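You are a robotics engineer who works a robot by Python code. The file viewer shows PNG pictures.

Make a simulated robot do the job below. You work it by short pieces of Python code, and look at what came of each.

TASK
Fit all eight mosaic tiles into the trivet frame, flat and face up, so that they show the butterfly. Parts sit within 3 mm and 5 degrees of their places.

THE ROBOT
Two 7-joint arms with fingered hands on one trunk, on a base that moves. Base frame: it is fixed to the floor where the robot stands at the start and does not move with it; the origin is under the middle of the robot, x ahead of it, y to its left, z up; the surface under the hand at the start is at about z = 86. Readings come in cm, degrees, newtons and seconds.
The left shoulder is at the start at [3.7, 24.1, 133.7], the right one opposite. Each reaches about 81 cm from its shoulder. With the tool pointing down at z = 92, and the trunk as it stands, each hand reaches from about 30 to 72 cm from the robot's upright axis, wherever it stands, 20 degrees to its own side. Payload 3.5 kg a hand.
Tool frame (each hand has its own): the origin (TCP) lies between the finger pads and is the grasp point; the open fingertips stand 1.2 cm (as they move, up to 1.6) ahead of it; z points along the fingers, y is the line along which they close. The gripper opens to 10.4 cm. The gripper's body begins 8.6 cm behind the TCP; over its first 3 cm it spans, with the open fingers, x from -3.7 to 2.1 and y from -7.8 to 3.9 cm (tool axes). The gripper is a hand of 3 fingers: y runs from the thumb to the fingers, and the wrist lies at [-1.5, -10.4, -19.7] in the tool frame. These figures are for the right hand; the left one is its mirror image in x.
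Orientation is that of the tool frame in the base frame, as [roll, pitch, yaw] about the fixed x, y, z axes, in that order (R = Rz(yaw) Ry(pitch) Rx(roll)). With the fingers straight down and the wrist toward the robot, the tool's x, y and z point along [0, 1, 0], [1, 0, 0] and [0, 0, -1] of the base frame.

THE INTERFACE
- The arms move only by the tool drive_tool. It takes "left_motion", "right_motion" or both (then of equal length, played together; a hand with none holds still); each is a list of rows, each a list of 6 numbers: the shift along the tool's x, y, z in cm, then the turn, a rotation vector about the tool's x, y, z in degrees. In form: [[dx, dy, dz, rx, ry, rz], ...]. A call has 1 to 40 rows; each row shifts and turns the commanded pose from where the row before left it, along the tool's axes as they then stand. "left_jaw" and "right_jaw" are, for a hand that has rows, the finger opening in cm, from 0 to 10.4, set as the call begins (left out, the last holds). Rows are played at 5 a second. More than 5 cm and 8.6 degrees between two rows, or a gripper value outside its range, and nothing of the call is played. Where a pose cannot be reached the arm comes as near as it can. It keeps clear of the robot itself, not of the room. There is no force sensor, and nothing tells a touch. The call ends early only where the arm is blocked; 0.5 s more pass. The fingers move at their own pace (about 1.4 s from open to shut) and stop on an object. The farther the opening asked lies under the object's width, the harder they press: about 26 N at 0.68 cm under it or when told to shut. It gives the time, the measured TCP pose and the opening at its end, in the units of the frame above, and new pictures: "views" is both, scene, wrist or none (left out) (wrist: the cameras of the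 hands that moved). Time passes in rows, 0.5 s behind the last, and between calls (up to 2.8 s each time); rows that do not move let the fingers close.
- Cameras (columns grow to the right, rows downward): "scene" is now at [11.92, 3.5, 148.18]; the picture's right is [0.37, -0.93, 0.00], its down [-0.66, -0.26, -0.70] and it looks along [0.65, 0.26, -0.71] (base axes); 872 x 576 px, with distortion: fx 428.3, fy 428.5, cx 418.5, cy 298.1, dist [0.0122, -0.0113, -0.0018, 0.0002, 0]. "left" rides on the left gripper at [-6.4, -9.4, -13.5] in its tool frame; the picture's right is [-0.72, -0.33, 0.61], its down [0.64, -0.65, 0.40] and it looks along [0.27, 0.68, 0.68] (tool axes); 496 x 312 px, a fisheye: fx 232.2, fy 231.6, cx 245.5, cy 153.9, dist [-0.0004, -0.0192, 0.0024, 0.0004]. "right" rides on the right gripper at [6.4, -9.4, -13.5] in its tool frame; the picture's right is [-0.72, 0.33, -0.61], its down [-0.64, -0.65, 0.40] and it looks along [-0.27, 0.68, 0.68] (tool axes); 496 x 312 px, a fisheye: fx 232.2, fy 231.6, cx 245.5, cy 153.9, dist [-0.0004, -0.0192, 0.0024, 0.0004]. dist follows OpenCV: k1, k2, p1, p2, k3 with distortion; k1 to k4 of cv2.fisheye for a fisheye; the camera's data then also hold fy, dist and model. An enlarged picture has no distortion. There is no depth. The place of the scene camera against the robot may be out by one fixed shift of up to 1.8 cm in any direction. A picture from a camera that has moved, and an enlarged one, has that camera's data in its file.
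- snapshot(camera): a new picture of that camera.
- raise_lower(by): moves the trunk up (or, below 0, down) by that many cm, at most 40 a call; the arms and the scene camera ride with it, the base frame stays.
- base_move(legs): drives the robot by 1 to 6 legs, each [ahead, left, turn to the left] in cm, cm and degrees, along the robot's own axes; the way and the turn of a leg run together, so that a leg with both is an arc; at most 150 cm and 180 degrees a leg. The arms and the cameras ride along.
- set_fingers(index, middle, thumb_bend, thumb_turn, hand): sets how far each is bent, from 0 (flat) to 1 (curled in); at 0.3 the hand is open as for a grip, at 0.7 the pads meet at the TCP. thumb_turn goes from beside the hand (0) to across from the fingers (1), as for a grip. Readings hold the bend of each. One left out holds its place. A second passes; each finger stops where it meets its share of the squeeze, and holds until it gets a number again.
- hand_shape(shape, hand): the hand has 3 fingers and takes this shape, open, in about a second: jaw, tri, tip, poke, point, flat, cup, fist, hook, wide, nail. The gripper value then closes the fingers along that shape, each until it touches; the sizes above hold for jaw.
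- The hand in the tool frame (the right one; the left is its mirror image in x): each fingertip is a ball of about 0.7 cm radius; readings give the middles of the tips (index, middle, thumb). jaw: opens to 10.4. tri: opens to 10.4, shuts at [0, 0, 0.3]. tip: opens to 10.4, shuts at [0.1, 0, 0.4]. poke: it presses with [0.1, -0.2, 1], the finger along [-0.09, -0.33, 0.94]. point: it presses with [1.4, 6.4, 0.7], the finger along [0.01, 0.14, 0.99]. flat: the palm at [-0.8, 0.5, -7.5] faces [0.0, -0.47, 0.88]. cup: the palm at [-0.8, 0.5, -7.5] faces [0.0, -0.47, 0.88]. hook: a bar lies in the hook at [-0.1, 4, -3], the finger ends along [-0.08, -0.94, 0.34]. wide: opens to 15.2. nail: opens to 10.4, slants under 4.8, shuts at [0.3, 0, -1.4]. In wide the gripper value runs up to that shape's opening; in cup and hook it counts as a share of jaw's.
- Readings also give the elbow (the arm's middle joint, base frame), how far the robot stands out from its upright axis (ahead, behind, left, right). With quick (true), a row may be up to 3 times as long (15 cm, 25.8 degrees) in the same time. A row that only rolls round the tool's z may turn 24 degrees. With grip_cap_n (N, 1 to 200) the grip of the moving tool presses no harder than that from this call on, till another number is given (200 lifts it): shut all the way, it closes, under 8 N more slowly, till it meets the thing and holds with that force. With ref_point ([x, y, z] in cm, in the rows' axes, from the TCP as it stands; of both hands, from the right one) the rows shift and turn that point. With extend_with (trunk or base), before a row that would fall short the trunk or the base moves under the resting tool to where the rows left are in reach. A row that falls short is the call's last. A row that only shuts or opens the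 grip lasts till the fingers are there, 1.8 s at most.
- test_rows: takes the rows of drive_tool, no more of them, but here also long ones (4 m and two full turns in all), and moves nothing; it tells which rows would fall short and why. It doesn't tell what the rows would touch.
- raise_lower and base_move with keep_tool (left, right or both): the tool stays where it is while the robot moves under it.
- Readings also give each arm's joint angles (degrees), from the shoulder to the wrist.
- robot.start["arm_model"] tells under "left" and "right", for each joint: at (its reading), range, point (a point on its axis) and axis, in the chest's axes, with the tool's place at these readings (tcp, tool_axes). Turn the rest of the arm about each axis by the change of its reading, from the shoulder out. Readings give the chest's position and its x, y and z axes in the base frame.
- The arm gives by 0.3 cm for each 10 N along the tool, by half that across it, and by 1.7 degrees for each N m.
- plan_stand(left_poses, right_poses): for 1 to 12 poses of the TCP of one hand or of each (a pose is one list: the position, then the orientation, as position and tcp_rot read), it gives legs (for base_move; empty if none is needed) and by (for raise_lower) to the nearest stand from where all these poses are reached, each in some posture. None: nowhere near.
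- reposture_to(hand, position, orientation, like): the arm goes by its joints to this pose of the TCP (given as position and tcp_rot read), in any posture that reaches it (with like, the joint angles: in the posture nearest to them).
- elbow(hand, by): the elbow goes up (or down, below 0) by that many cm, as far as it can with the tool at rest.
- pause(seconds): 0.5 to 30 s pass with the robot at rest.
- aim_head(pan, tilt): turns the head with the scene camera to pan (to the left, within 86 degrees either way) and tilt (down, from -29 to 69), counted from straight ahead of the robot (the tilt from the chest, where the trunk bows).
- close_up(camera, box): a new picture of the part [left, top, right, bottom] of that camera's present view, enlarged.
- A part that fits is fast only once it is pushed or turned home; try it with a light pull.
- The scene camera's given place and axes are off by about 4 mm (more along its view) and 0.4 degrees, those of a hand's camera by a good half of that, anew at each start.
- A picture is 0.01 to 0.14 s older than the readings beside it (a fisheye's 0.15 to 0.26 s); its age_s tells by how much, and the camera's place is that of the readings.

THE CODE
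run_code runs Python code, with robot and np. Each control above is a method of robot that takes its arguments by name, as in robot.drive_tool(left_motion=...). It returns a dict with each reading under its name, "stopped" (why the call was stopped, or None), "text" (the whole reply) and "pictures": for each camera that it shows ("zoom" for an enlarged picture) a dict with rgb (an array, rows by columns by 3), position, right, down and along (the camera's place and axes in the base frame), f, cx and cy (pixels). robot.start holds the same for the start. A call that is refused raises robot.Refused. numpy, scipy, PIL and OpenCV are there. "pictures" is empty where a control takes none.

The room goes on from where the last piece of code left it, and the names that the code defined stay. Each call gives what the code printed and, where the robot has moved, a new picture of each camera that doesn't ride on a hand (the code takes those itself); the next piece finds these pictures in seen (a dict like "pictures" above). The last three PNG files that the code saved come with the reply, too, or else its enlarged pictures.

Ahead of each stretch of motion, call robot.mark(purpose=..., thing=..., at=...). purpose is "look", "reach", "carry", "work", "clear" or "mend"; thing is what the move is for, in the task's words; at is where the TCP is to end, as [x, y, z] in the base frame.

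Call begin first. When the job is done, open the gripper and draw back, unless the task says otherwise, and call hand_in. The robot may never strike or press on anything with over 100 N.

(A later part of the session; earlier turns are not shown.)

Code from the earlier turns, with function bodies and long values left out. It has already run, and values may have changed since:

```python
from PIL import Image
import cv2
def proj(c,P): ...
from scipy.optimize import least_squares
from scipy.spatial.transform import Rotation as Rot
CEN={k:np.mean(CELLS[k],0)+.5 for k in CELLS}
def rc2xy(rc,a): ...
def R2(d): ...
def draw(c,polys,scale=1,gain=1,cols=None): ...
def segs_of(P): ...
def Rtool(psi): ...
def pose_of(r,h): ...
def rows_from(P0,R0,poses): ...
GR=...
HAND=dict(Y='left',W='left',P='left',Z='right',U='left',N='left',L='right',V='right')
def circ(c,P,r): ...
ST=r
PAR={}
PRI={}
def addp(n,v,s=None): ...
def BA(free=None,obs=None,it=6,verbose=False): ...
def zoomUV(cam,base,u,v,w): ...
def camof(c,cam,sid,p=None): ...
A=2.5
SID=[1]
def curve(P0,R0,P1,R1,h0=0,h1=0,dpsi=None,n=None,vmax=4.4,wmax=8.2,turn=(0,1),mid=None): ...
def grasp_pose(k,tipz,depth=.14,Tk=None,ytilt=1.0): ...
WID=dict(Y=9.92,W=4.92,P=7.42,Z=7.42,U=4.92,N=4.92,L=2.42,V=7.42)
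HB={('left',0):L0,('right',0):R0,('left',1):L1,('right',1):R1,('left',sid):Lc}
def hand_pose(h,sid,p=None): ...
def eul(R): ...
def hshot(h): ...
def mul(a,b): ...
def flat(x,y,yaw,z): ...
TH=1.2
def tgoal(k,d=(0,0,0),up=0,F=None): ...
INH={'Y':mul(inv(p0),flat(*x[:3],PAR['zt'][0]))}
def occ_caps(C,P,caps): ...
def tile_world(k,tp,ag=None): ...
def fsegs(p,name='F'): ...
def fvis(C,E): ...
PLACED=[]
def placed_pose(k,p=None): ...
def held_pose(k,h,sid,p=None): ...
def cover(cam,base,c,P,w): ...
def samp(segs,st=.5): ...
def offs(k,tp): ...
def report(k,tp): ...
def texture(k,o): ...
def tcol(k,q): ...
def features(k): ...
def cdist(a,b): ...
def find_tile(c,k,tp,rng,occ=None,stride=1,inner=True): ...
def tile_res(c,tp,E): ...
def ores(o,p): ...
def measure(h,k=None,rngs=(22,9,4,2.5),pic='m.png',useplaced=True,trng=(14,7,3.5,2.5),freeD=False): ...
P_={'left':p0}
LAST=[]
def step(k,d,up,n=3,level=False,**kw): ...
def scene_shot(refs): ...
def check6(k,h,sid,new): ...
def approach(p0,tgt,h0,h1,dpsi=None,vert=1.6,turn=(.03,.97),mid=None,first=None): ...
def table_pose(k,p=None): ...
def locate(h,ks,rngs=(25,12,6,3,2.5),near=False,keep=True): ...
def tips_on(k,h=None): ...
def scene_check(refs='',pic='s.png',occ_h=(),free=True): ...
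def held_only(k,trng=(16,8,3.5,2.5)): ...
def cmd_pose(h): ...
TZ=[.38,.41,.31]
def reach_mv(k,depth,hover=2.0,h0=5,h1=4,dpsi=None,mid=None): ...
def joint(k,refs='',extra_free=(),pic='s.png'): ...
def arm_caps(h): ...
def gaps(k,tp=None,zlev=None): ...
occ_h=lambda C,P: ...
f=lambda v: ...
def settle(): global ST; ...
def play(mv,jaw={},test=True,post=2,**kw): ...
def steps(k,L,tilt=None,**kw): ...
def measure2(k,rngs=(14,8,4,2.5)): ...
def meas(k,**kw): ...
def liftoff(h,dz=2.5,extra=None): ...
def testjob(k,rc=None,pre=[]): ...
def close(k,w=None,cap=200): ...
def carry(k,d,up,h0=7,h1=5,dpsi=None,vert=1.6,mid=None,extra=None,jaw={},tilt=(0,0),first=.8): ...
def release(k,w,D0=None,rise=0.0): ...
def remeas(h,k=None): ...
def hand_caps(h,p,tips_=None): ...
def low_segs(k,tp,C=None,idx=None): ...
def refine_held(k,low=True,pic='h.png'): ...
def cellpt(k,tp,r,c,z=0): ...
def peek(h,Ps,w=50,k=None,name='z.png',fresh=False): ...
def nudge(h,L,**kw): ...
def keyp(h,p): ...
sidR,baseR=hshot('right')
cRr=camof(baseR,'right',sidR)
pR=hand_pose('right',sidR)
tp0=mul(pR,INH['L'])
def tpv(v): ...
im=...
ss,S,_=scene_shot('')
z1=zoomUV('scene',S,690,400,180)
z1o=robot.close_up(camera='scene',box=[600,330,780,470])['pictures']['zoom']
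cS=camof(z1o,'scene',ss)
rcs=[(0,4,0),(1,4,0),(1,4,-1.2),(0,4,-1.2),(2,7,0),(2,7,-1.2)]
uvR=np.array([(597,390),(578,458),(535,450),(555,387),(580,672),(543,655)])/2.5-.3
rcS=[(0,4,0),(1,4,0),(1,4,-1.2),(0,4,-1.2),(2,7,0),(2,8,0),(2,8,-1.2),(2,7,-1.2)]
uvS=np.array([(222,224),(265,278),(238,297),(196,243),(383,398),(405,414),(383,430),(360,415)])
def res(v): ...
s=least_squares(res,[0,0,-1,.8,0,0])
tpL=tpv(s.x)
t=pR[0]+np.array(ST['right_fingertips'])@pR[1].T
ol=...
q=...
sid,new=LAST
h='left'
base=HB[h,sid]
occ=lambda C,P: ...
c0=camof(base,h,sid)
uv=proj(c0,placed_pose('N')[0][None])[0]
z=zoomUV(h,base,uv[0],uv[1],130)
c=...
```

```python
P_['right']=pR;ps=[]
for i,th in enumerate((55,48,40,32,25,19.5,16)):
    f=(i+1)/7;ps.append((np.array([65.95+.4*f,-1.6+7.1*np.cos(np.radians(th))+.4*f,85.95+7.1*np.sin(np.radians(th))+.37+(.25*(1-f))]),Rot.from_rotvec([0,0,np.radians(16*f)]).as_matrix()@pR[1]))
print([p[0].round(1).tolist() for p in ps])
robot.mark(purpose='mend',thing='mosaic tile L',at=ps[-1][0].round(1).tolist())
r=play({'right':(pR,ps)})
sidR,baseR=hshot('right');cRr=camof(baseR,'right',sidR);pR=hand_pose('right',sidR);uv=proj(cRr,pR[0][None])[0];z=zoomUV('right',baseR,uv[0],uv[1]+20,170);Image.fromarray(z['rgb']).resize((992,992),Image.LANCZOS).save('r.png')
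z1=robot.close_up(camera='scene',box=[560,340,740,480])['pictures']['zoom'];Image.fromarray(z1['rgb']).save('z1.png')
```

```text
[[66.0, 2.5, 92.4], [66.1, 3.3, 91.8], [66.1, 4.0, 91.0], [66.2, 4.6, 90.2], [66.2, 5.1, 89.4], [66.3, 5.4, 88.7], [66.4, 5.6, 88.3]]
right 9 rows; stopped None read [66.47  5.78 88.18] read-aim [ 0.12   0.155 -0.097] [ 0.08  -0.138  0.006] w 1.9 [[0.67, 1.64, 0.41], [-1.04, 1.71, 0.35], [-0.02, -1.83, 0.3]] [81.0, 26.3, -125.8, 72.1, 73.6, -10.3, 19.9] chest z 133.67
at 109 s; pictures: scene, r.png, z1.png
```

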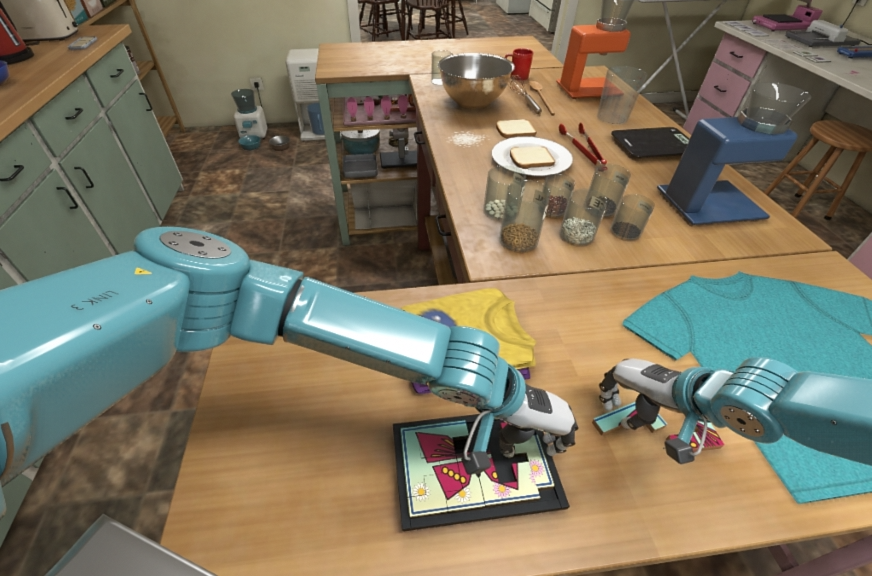

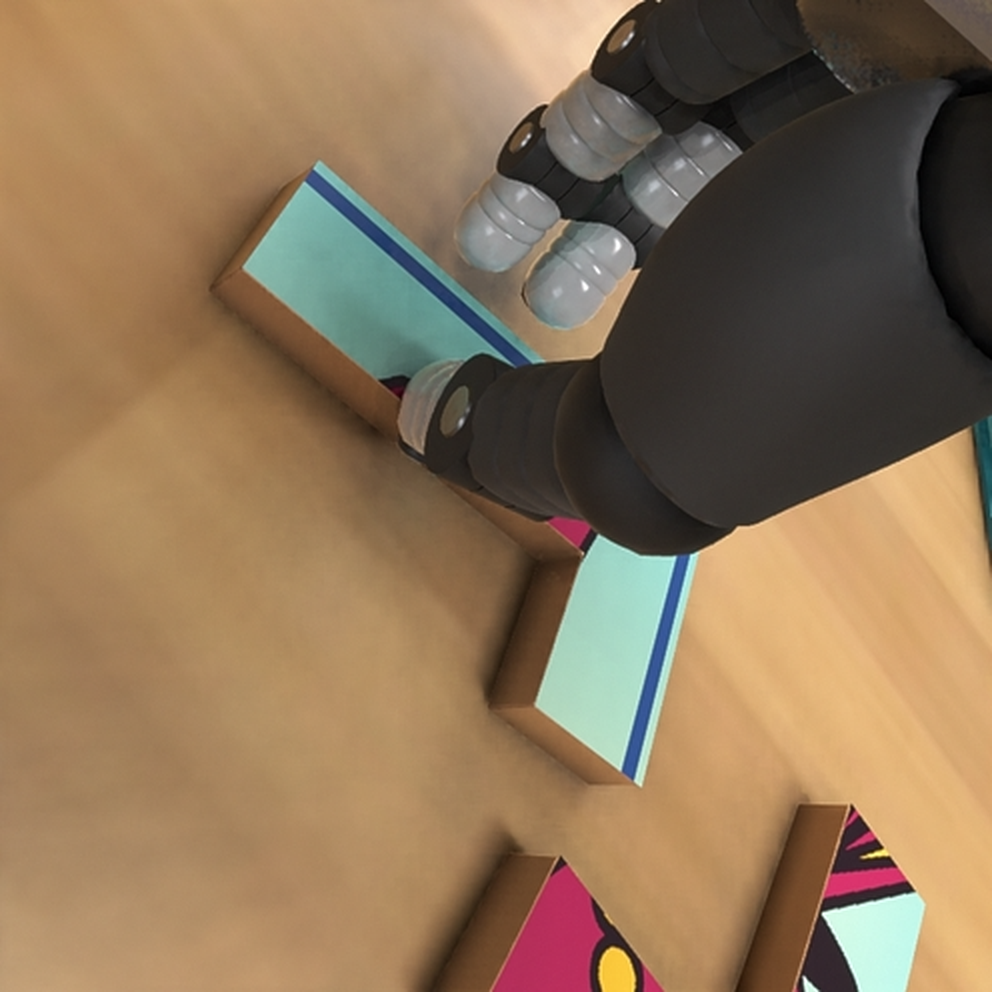

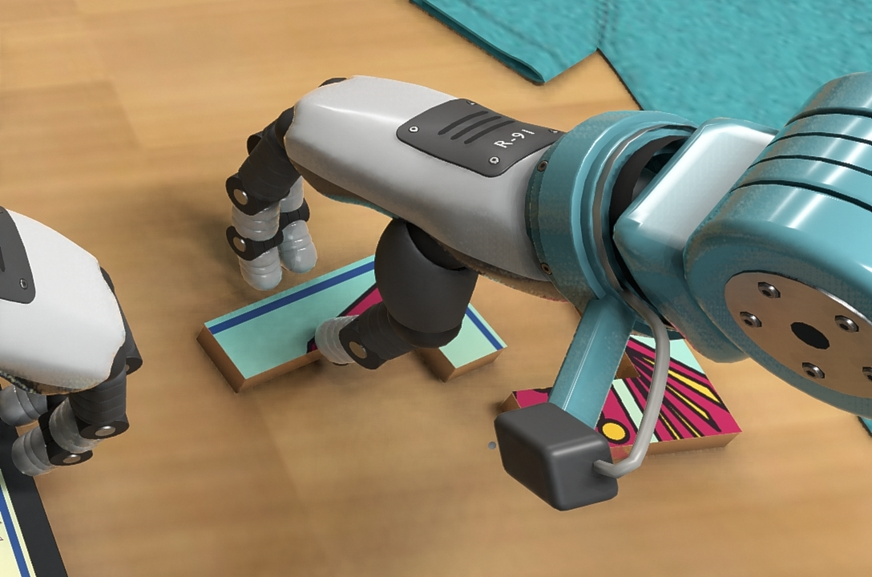

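```python
print('old',PAR['TL'],PAR['TV']);print([k for k in PRI if k.startswith('T')])
OLDT={k:PAR['T'+k].copy() for k in 'LV'}
ss,S,_=scene_shot('');zS=robot.close_up(camera='scene',box=[580,380,730,480])['pictures']['zoom'];z1o=robot.close_up(camera='scene',box=[560,340,740,480])['pictures']['zoom'];cS=camof(z1o,'scene',ss)
uvS=np.array([(203,324),(245,372),(507,347),(454,369)]);rcS=[(0.016,4.016),(.984,4.016),(1.984,7.984),(1.984,7.016)]
s=least_squares(lambda v:(proj(cS,np.array([cellpt('L',flat(*v,PAR['zt'][0]),*x) for x in rcS]))-uvS).ravel(),[66,4,20]);print(s.x,s.fun.round(1));PAR['TL'][:]=s.x
h='right';sid=sidR;n='S'+h+str(sid);base=baseR;occ=lambda C,P:occ_caps(C,P,hand_caps(h,hand_pose(h,sid)));c0=camof(base,h,sid);zs={}
for k in 'LV':
    Ps=samp(segs_of(tile_world(k,table_pose(k))));Ps=Ps[~occ(c0['position'],Ps)];uv=proj(c0,Ps);uv=uv[(uv>0).all(1)&(uv<[496,312]).all(1)];zs[k]=zoomUV(h,base,*((uv.max(0)+uv.min(0))/2),max(83,np.ptp(uv,axis=0).max()*1.35))
for rg in(14,8,4,2.5):
    new=[]
    for k in 'LV':
        tpf=lambda p,k=k:table_pose(k,p)
        E=find_tile(camof(zs[k],h,sid),k,table_pose(k),rg*1.3,occ);new.append(dict(cam=h,sid=sid,c=zs[k],deps=['M'+h,n,'zt','T'+k],tp=tpf,E=E,tag=k))
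        E=find_tile(camof(zS,'scene',ss),k,table_pose(k),rg,occ);new.append(dict(cam='scene',sid=ss,c=zS,deps=['Mscene','Wscene','Sscene%d'%ss,'zt','T'+k],tp=tpf,E=E,tag=k))
    BA([n,'TL','TV'],new,it=5)
print(PAR['TL'],PAR['TV'],[(o['cam'],o['tag'],len(o['E'][0]),np.median(abs(ores(o,PAR))).round(2)) for o in new])
P_[h]=hand_pose(h,sid);print(P_[h][0],eul(P_[h][1]));tips_on('L')
Image.fromarray(draw(camof(zS,'scene',ss),[tile_world(k,table_pose(k)) for k in 'LV'])).save('z1.png')
Image.fromarray(np.hstack([draw(camof(zs[k],h,sid),[tile_world(k,table_pose(k))]) for k in 'LV'])).save('r.png')
```

```text
old [ 65.325   5.667 -97.501] [ 63.2    -5.383 -86.742]
[]
[66.155  3.649 17.488] [ 0.1 -3.6 -1.2  4.2 -0.  -0.1  1.1 -0.8]
[66.125  3.662 18.278] [ 63.201  -5.384 -86.675] [('right', 'L', 208, np.float64(0.08)), ('scene', 'L', 217, np.float64(0.09)), ('right', 'V', 181, np.float64(0.13)), ('scene', 'V', 224, np.float64(0.13))]
[66.294  5.878 88.425] [178.607   1.641 109.97 ]
  tips (row, col, over the top): [[-0.29, 5.2, 0.89], [-0.34, 5.88, 1.0], [1.09, 5.51, 0.93]]
at 109 s; pictures: z1.png, r.png
```

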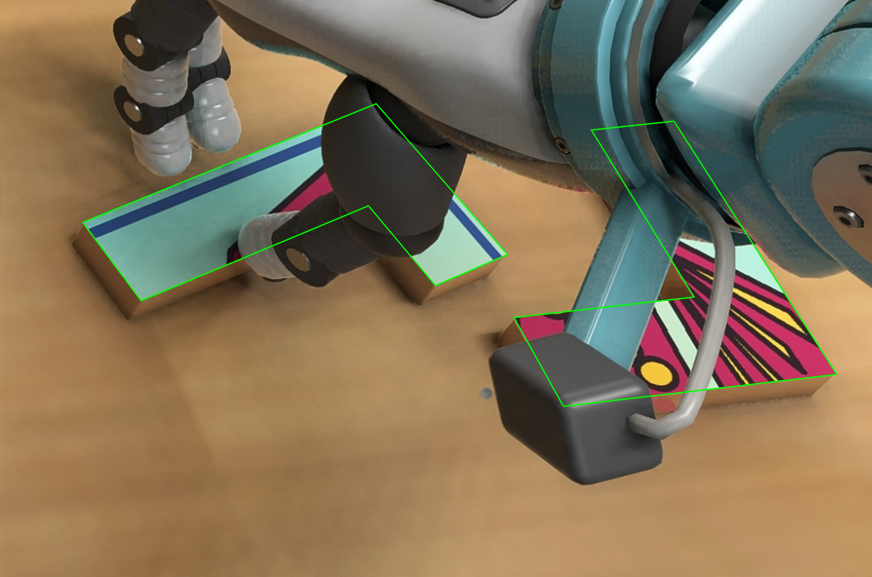

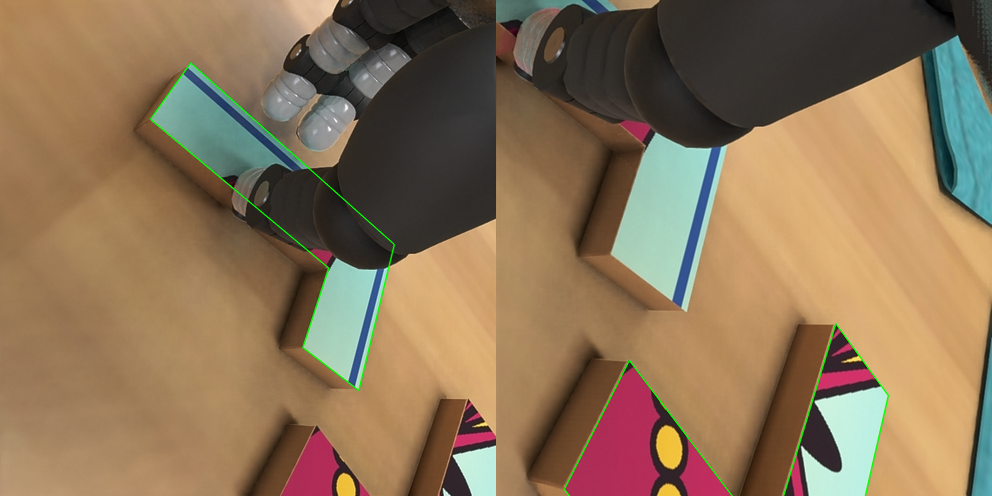

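```python
Ft=flat(*PAR['F']);ZTOP=PAR['F'][3]-PAR['Fd'][3]+TH
def fpt(r,c,z=0):
    return np.r_[PAR['F'][:2]+R2(PAR['F'][2])@(rc2xy((r,c),A)-rc2xy((2.5,4),A)),ZTOP+z]
def frc(P):
    q=(np.array(P)-flat(*PAR['F'])[0])@flat(*PAR['F'])[1];return np.c_[2.5-q[:,0]/A,4-q[:,1]/A,np.array(P)[:,2]-ZTOP].round(2).tolist()
print(fpt(*CEN['U']),tgoal('U',up=0)[0])
TIPL=np.array([[-.58,2.88,.42],[1.08,2.88,.40],[0,-3.02,.33]]);RP=Rtool(PAR['F'][2]-90)@Rot.from_rotvec(np.radians([11,0,0])).as_matrix()
def tip_pose(r,c,z):return (fpt(r,c,z)-RP@TIPL[0],RP)
ps=curve(*P_['left'],*tip_pose(3.38,5.5,1.1),h0=0,h1=.6,n=4)+[tip_pose(3.38,5.5,.3),tip_pose(3.45,5.5,0),tip_pose(3.66,5.5,0),tip_pose(3.78,5.5,0)]
for p in [P_['left']]+ps:print(frc(p[0]+TIPL@p[1].T))
GR['L']=((.5,5.58),0);GL=grasp_pose('L',TZ,.33);GL=(GL[0],GL[1]@Rot.from_rotvec(np.radians([0,3,0])).as_matrix())
t=GL[0]+np.array([[.58,1.9,.38],[-1.1,1.9,.41],[0,-2,.31]])@GL[1].T;print(t[:,2]-PAR['zt'][0])
a=(np.r_[GL[0][:2],P_['right'][0][2]],GL[1]);psR=[P_['right']]+curve(*P_['right'],*a,n=2)+curve(*a,*GL,n=4)
print(robot.test_rows(left_motion=rows_from(*P_['left'],ps),right_motion=rows_from(*P_['right'],psR+[psR[-1]]))['text'])
```

```text
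[56.221 24.978 88.232] [56.221 24.978 88.232]
[[2.8, 8.26, 1.81], [2.13, 8.26, 1.87], [2.55, 5.9, 1.84]]
[[2.9, 7.78, 1.75], [2.23, 7.78, 1.8], [2.65, 5.42, 2.04]]
[[3.14, 6.62, 1.64], [2.48, 6.63, 1.68], [2.91, 4.28, 2.36]]
[[3.31, 5.81, 1.44], [2.65, 5.81, 1.46], [3.08, 3.49, 2.47]]
[[3.38, 5.5, 1.1], [2.72, 5.5, 1.12], [3.15, 3.19, 2.31]]
[[3.38, 5.5, 0.3], [2.72, 5.5, 0.32], [3.15, 3.19, 1.51]]
[[3.45, 5.5, 0.0], [2.79, 5.5, 0.02], [3.22, 3.19, 1.21]]
[[3.66, 5.5, 0.0], [3.0, 5.5, 0.02], [3.43, 3.19, 1.21]]
[[3.78, 5.5, 0.0], [3.12, 5.5, 0.02], [3.55, 3.19, 1.21]]
[-0.3   -0.388 -0.331]
every row is in reach
left fingertips at the last pose, as now bent (base frame): [[57.0, 25.0, 88.3], [58.7, 25.1, 88.3], [57.2, 30.9, 89.5]]
right fingertips at the last pose, as now bent (base frame): [[67.6, 6.5, 86.6], [68.1, 4.8, 86.6], [64.4, 4.8, 86.6]]
at 109 s; pictures: scene
```

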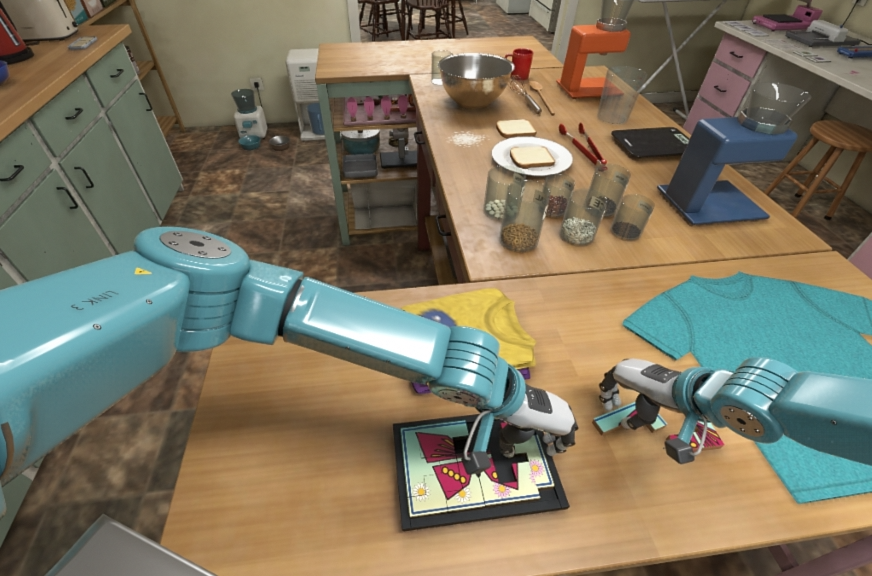

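```python
GL2=(GL[0]+[0,0,.08],GL[1]);psR=[P_['right']]+curve(*P_['right'],*a,n=2)+curve(*a,*GL2,n=3)
robot.mark(purpose='mend',thing='mosaic tiles U and L',at=ps[-1][0].round(1).tolist())
r=play({'left':(P_['left'],ps[:6]),'right':(P_['right'],psR)},jaw={'right':3.4})
locate('right','LV',rngs=(14,6,3,2.5),near=True);tips_on('L')
remeas('left');p=P_['left'];print(frc(p[0]+TIPL@p[1].T),frc(p[0]+np.array(ST['left_fingertips'])@p[1].T))
```

```text
left 8 rows; stopped None read [58.29 27.76 89.33] read-aim [ 0.057 -0.109  0.136] [-0.413  0.172  0.176] w 4.25 [[-0.62, 2.91, 0.43], [1.02, 2.85, 0.4], [0.05, -3.08, 0.43]] [68.7, 26.2, -105.7, 100.2, 49.6, -45.4, 28.2] chest z 133.92
right 8 rows; stopped None read [66.06  5.41 87.24] read-aim [ 0.034 -0.121 -0.008] [0.282 0.495 0.185] w 3.39 [[0.65, 2.45, 0.43], [-1.13, 2.43, 0.37], [0.07, -2.53, 0.27]] [77.0, 27.0, -121.1, 67.6, 96.7, -11.8, -3.8] chest z 133.92
right 62 true [65.939  5.539 87.394] [178.971  -2.244 108.216] sd [0.012 0.018 0.011 0.057 0.043 0.015] -aim [-0.087  0.007  0.146] [ 0.206  0.229 -0.108] [('L', 210, 208, 0.1), ('V', 248, 240, 0.17)]
  tips (row, col, over the top): [[-0.45, 5.3, -0.11], [-0.44, 6.01, -0.12], [1.54, 5.53, -0.07]]
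left 62 true [58.192 27.763 89.165] [-169.307    0.136    4.118] -aim [-0.041 -0.106 -0.028] [-0.316  0.114  0.193] res {'DN': (42, 0.17), 'DZ': (358, 0.12), 'DY': (151, 0.2), 'DU': (293, 0.16), 'DW': (446, 0.22), 'F': (350, 0.48), 'DP': (339, 0.14)}
{'Y': array([0.005, 0.071, 0.144]), 'W': array([0.038, 0.058, 0.653]), 'P': array([0.077, 0.12 , 0.233]), 'Z': array([0.087, 0.049, 0.47 ]), 'U': array([ 0.192, -0.002,  0.296]), 'N': array([ 1.489,  0.032, -0.53 ])}
[[3.47, 5.54, -0.01], [2.8, 5.54, 0.0], [3.24, 3.23, 1.17]] [[3.48, 5.56, -0.03], [2.83, 5.53, 0.01], [3.22, 3.2, 1.08]]
at 111 s; pictures: scene, l.png, m.png
```

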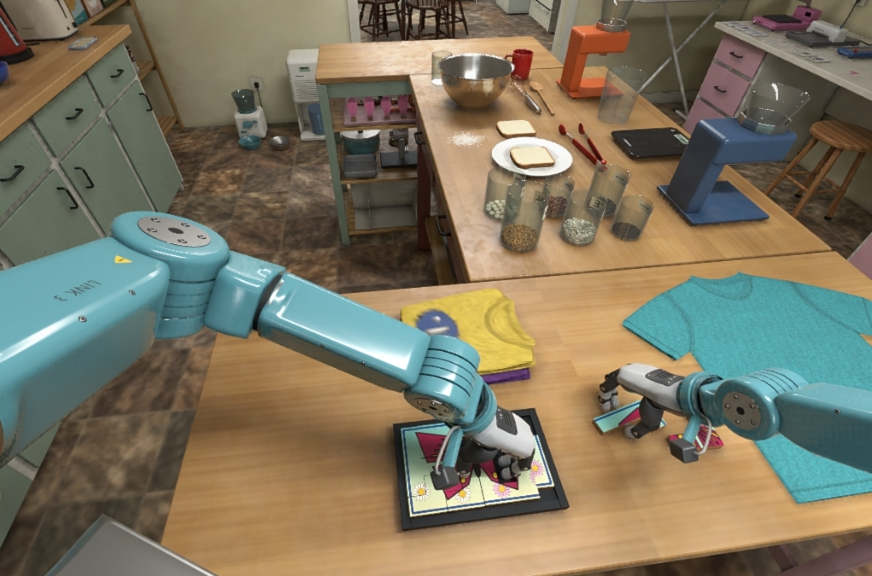

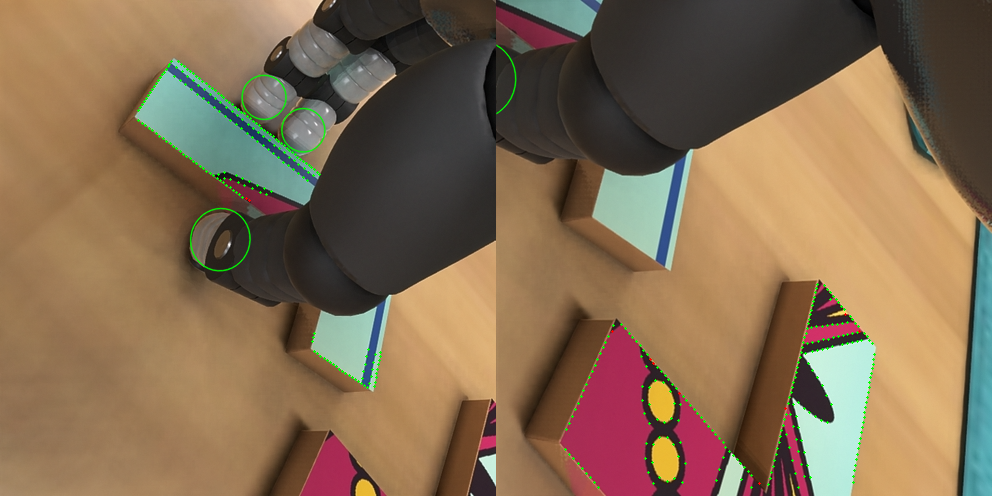

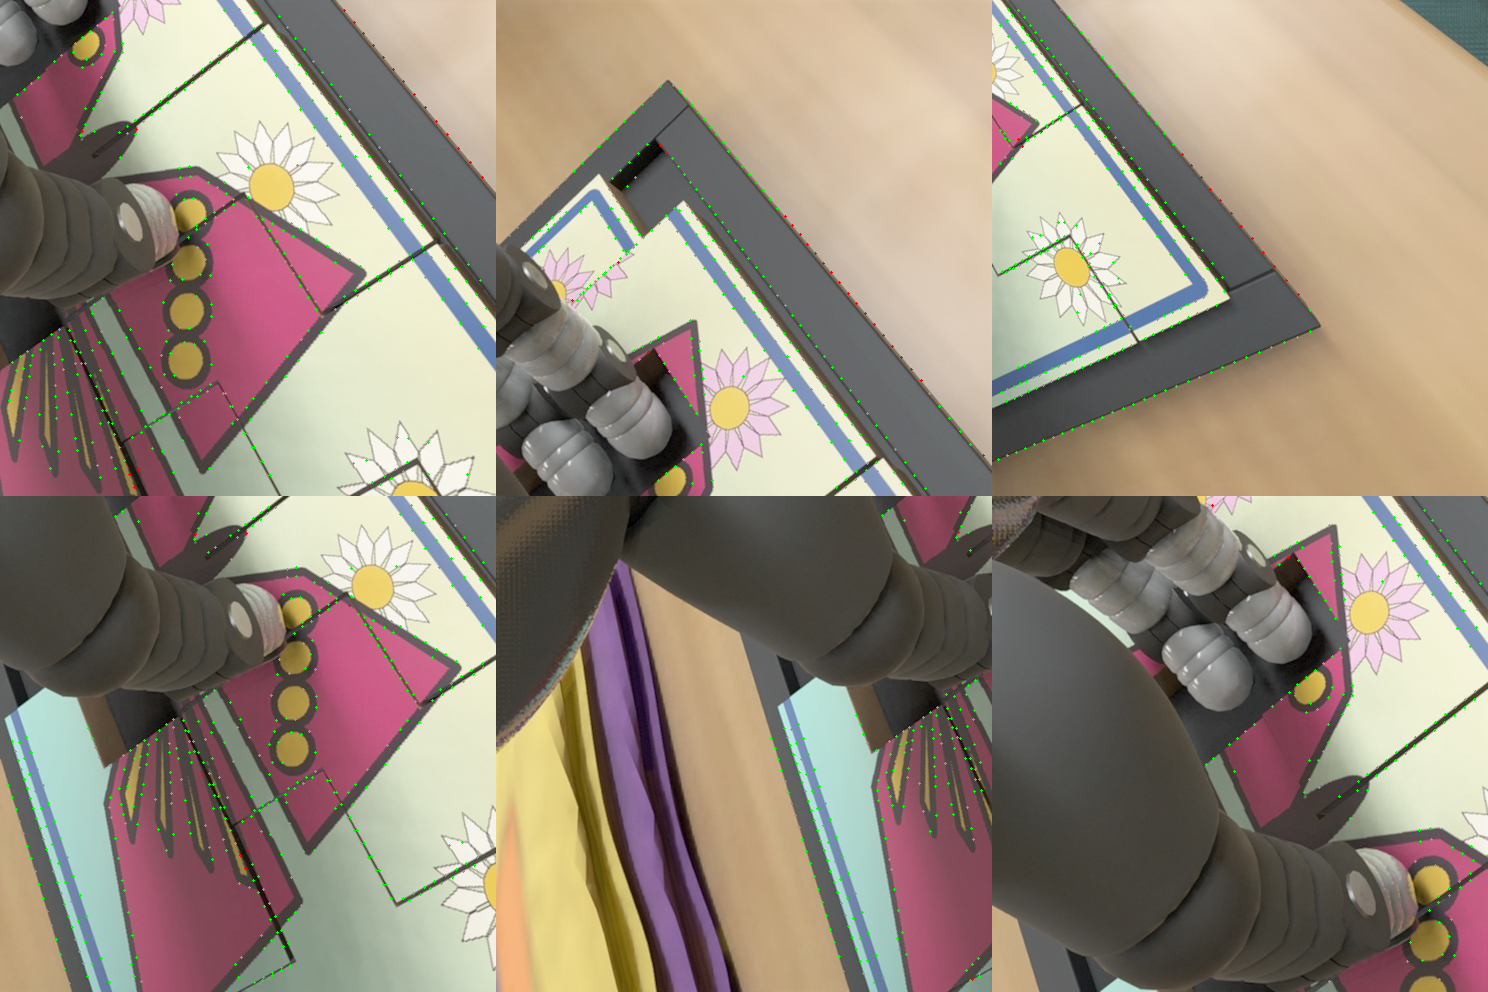

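```python
ps=[tip_pose(3.66,5.52,0),tip_pose(3.77,5.52,0),tip_pose(3.77,5.52,0),tip_pose(3.6,5.52,.7)]
ps+=curve(*ps[-1],*tip_pose(.88,7.5,1.0),h0=1.6,h1=1.2,n=5)+[tip_pose(.88,7.5,.3),tip_pose(.9,7.5,0.)]
for p in ps:print(frc(p[0]+TIPL@p[1].T))
robot.mark(purpose='mend',thing='mosaic tiles U and N',at=ps[-1][0].round(1).tolist())
r=play({'left':(P_['left'],ps),'right':(P_['right'],curve(*P_['right'],*GL,n=2))})
locate('right','LV',rngs=(14,6,3,2.5),near=True);tips_on('L')
PAR['DU'][0]=-.02
remeas('left');p=P_['left'];print(frc(p[0]+TIPL@p[1].T),frc(p[0]+np.array(ST['left_fingertips'])@p[1].T))
```

```text
[[3.66, 5.52, 0.0], [3.0, 5.52, 0.02], [3.43, 3.21, 1.21]]
[[3.77, 5.52, 0.0], [3.11, 5.52, 0.02], [3.54, 3.21, 1.21]]
[[3.77, 5.52, 0.0], [3.11, 5.52, 0.02], [3.54, 3.21, 1.21]]
[[3.6, 5.52, 0.7], [2.94, 5.52, 0.72], [3.37, 3.21, 1.91]]
[[3.3, 5.74, 1.48], [2.64, 5.74, 1.5], [3.07, 3.43, 2.69]]
[[2.49, 6.33, 1.87], [1.83, 6.33, 1.89], [2.26, 4.02, 3.09]]
[[1.66, 6.93, 1.83], [1.0, 6.93, 1.85], [1.43, 4.62, 3.05]]
[[1.1, 7.34, 1.52], [0.43, 7.34, 1.54], [0.86, 5.03, 2.73]]
[[0.88, 7.5, 1.0], [0.22, 7.5, 1.02], [0.65, 5.19, 2.21]]
[[0.88, 7.5, 0.3], [0.22, 7.5, 0.32], [0.65, 5.19, 1.51]]
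[[0.9, 7.5, 0.0], [0.24, 7.5, 0.02], [0.67, 5.19, 1.21]]
left 13 rows; stopped None read [65.01 23.57 89.38] read-aim [0.075 0.253 0.186] [ 0.206 -0.087 -0.325] w 4.25 [[-0.62, 2.91, 0.43], [1.02, 2.85, 0.4], [0.05, -3.08, 0.43]] [71.6, 18.2, -104.1, 79.4, 68.7, -41.1, 8.2] chest z 133.74
right 13 rows; stopped None read [66.38  5.48 87.21] read-aim [ 0.354 -0.051  0.042] [-0.382  0.275  0.083] w 3.26 [[0.65, 2.45, 0.43], [-1.13, 2.43, 0.37], [-0.09, -2.48, 0.3]] [77.9, 26.4, -122.8, 67.7, 94.8, -11.0, -0.7] chest z 133.74
right 63 true [66.079  5.555 87.375] [179.065  -1.627 108.164] sd [0.012 0.018 0.011 0.057 0.043 0.015] -aim [0.052 0.023 0.207] [-0.409  0.124 -0.158] [('L', 214, 213, 0.08), ('V', 239, 233, 0.15)]
  tips (row, col, over the top): [[-0.5, 5.31, -0.14], [-0.49, 6.03, -0.14], [1.47, 5.61, -0.12]]
left 63 true [64.848 23.448 89.224] [-168.885   -0.117    3.641] -aim [-0.088  0.131  0.031] [ 0.123 -0.109 -0.284] res {'DN': (325, 0.17), 'DZ': (651, 0.17), 'DY': (374, 0.2), 'DU': (264, 0.23), 'DW': (514, 0.19), 'F': (462, 0.06), 'DP': (552, 0.24)}
{'Y': array([-0.023,  0.068,  0.04 ]), 'W': array([0.006, 0.062, 0.611]), 'P': array([0.052, 0.121, 0.155]), 'Z': array([0.051, 0.053, 0.422]), 'U': array([-0.057, -0.014, -0.266]), 'N': array([ 1.447,  0.031, -0.46 ])}
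[[0.94, 7.44, 0.02], [0.27, 7.45, 0.05], [0.69, 5.14, 1.25]] [[0.95, 7.45, 0.01], [0.3, 7.44, 0.05], [0.67, 5.1, 1.16]]
at 113 s; pictures: scene, l.png, m.png
```

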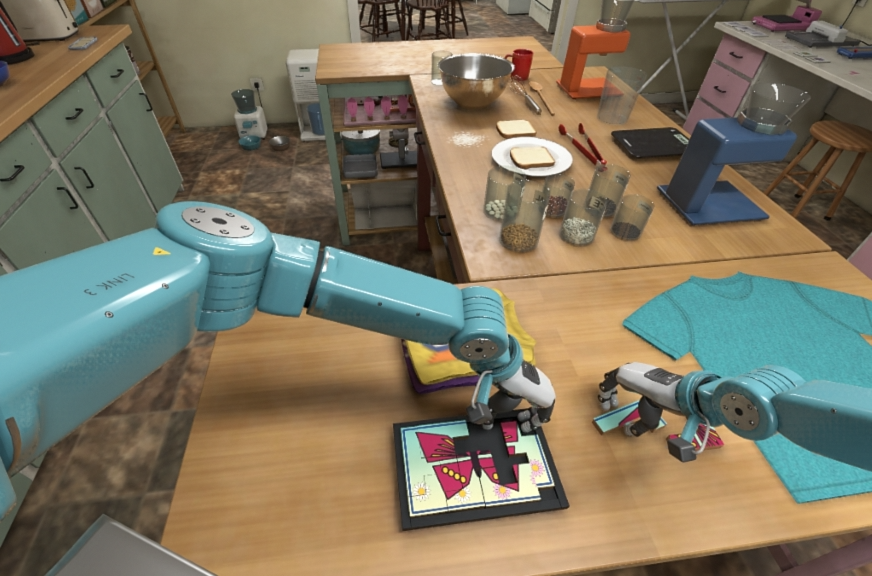

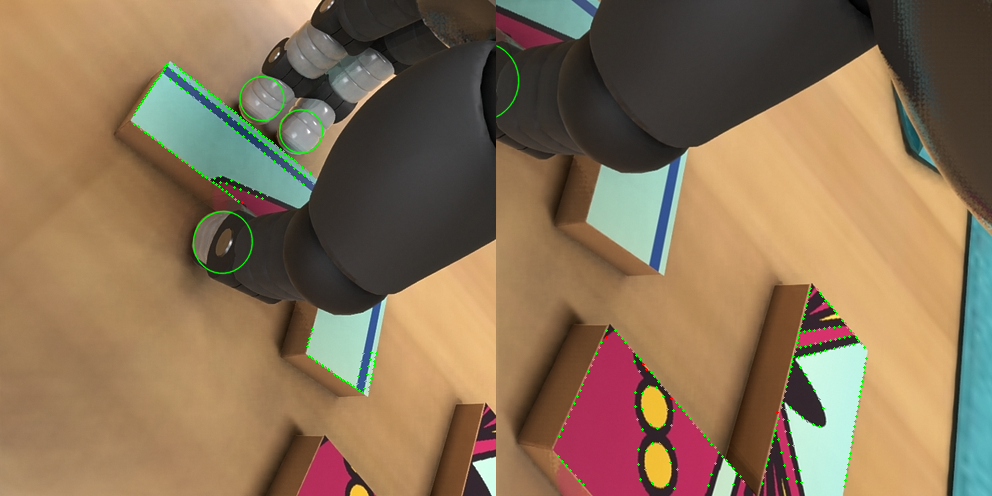

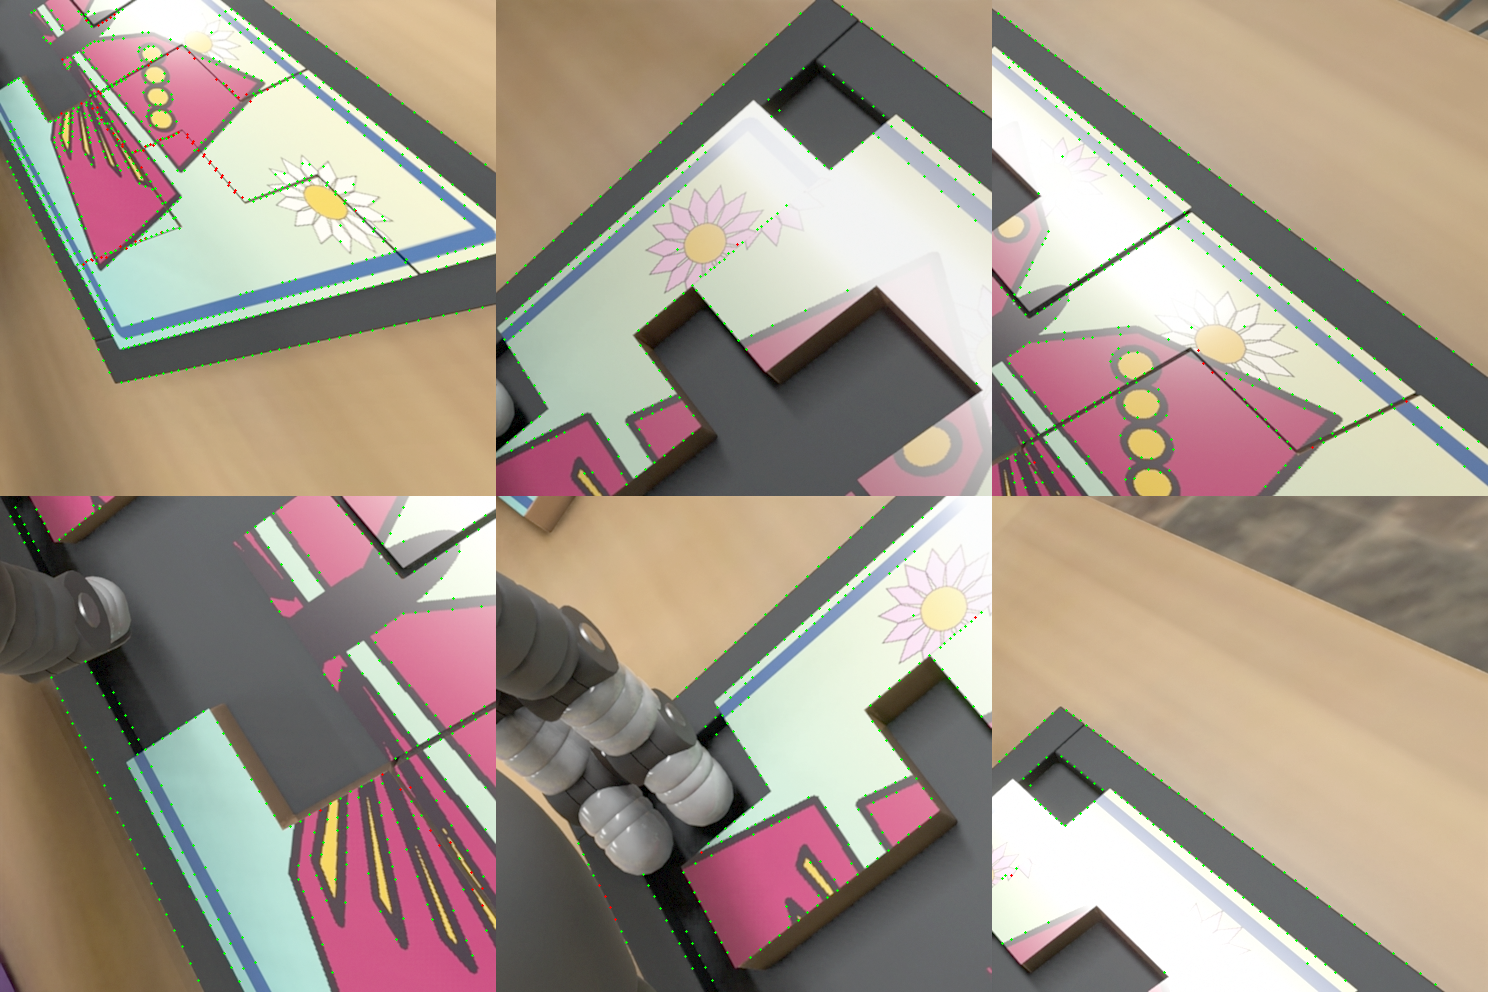

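```python
ss,S,_=scene_shot('');p=P_['right'];t=p[0]+np.array(ST['right_fingertips'])@p[1].T;print(t)
uv=proj(camof(S,'scene',ss),t[2:3])[0];z=zoomUV('scene',S,uv[0]-8,uv[1]-12,100);c=camof(z,'scene',ss)
Image.fromarray(draw(c,[circ(c,q,r) for q,r in zip(t,(.72,.72,.8))])).save('z1.png')
sid=SID[0];base=HB['left',sid];c0=camof(base,'left',sid);uv=proj(c0,t);print(uv)
r=robot.snapshot(camera='left');Image.fromarray(r['pictures']['left']['rgb']).resize((1240,780),Image.LANCZOS).save('z2.png')
base=HB['right',sid];c0=camof(base,'right',sid);uv=proj(c0,t[2:3])[0];z=zoomUV('right',base,uv[0]+8,uv[1]-10,70);c=camof(z,'right',sid)
im=draw(c,[circ(c,q,r) for q,r in zip(t,(.72,.72,.8))],2);Image.fromarray(np.clip(255*(im/255.)**.6,0,255).astype(np.uint8)).save('r.png')
```

```text
[[68.207  6.948 87.003]
 [68.742  5.249 87.012]
 [63.752  4.707 87.032]]
[[189.257 103.158]
 [183.703  98.102]
 [208.356  70.426]]
at 113 s; pictures: z1.png, z2.png, r.png
```

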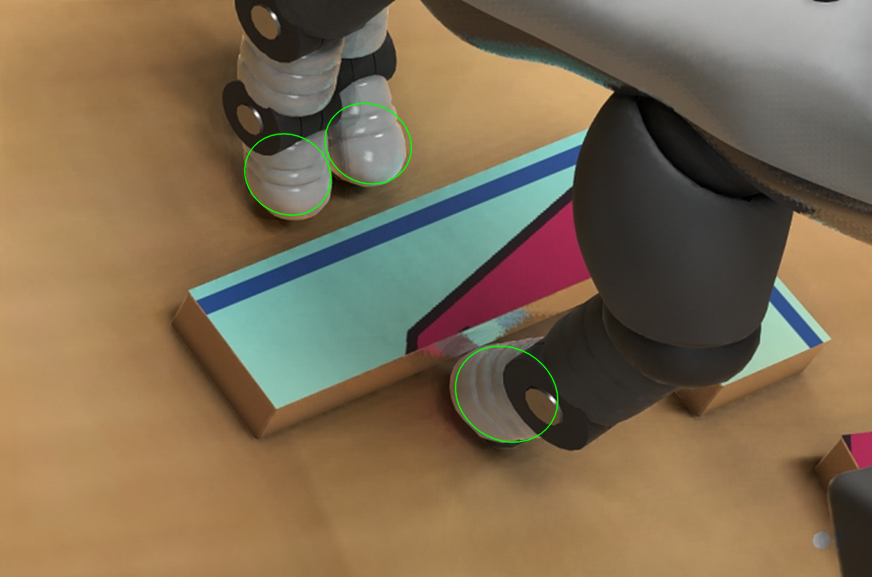

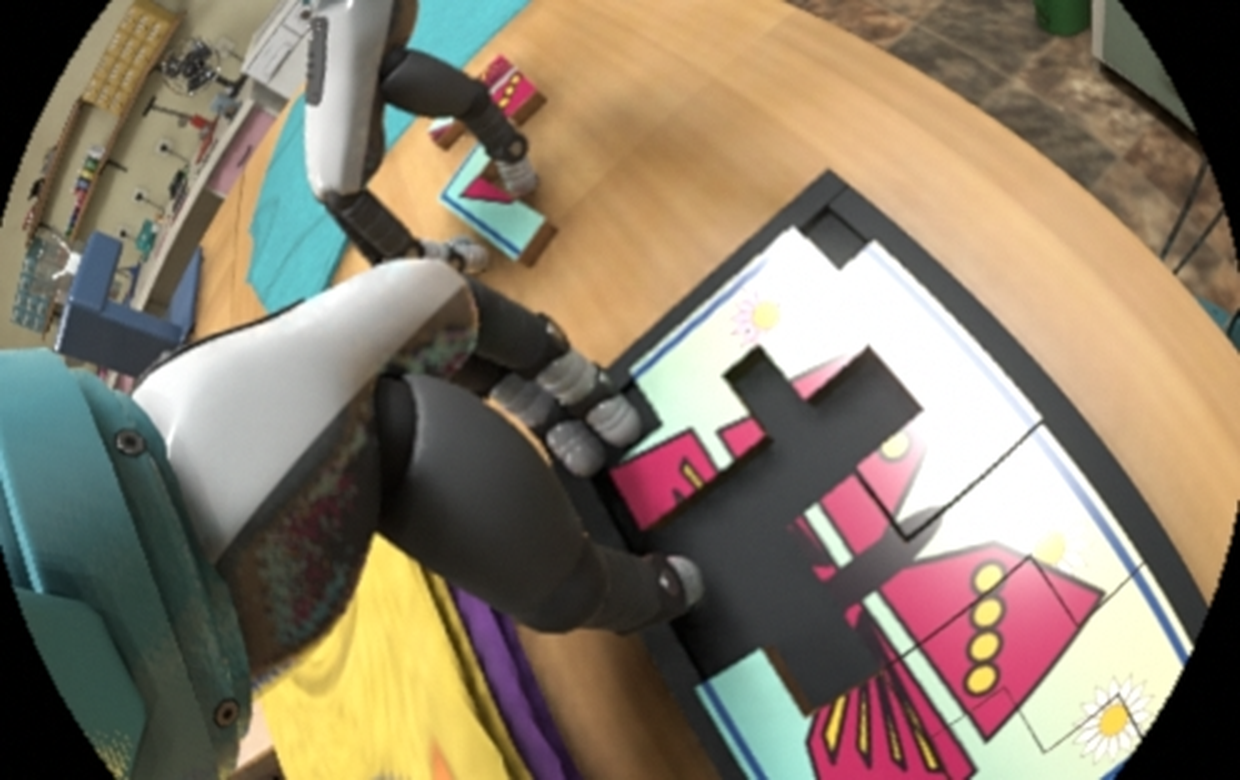

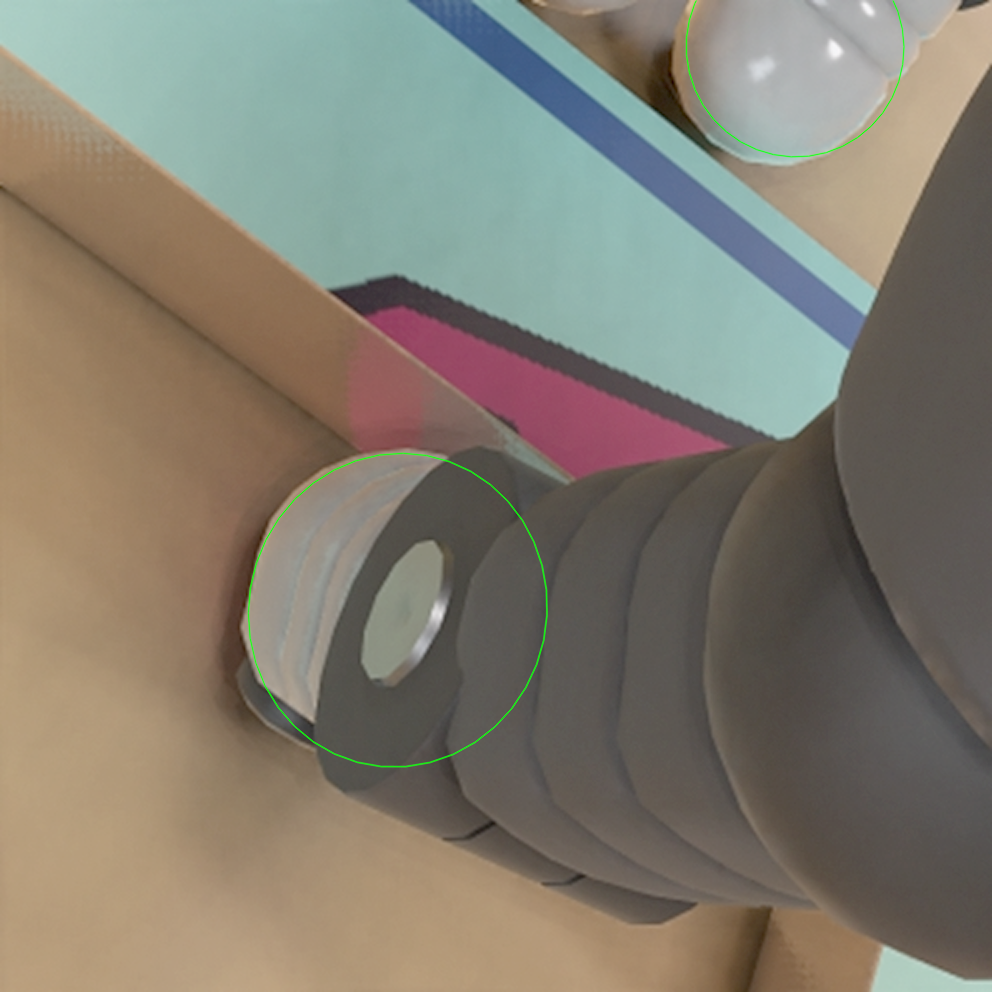

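```python
base=HB['left',sid];z=zoomUV('left',base,200,84,66);c=camof(z,'left',sid)
im=draw(c,[circ(c,q,r) for q,r in zip(t,(.72,.72,.8))]+[tile_world('L',table_pose('L')),tile_world('L',table_pose('L'))-[0,0,1.2]]+[circ(c,np.r_[q[:2],85.95],.04) for q in t],2)
Image.fromarray(np.hstack([im,cv2.resize(z['rgb'],im.shape[1::-1],interpolation=cv2.INTER_CUBIC)])).save('z2.png');cLz=c
print(cmd_pose('right')[0][0],ST['right_position'] if 'right_position' in ST else pose_of(ST,'right')[0])
```

```text
[66.253  5.325 86.824] [66.38, 5.48, 87.21]
at 113 s; pictures: scene, z2.png
```

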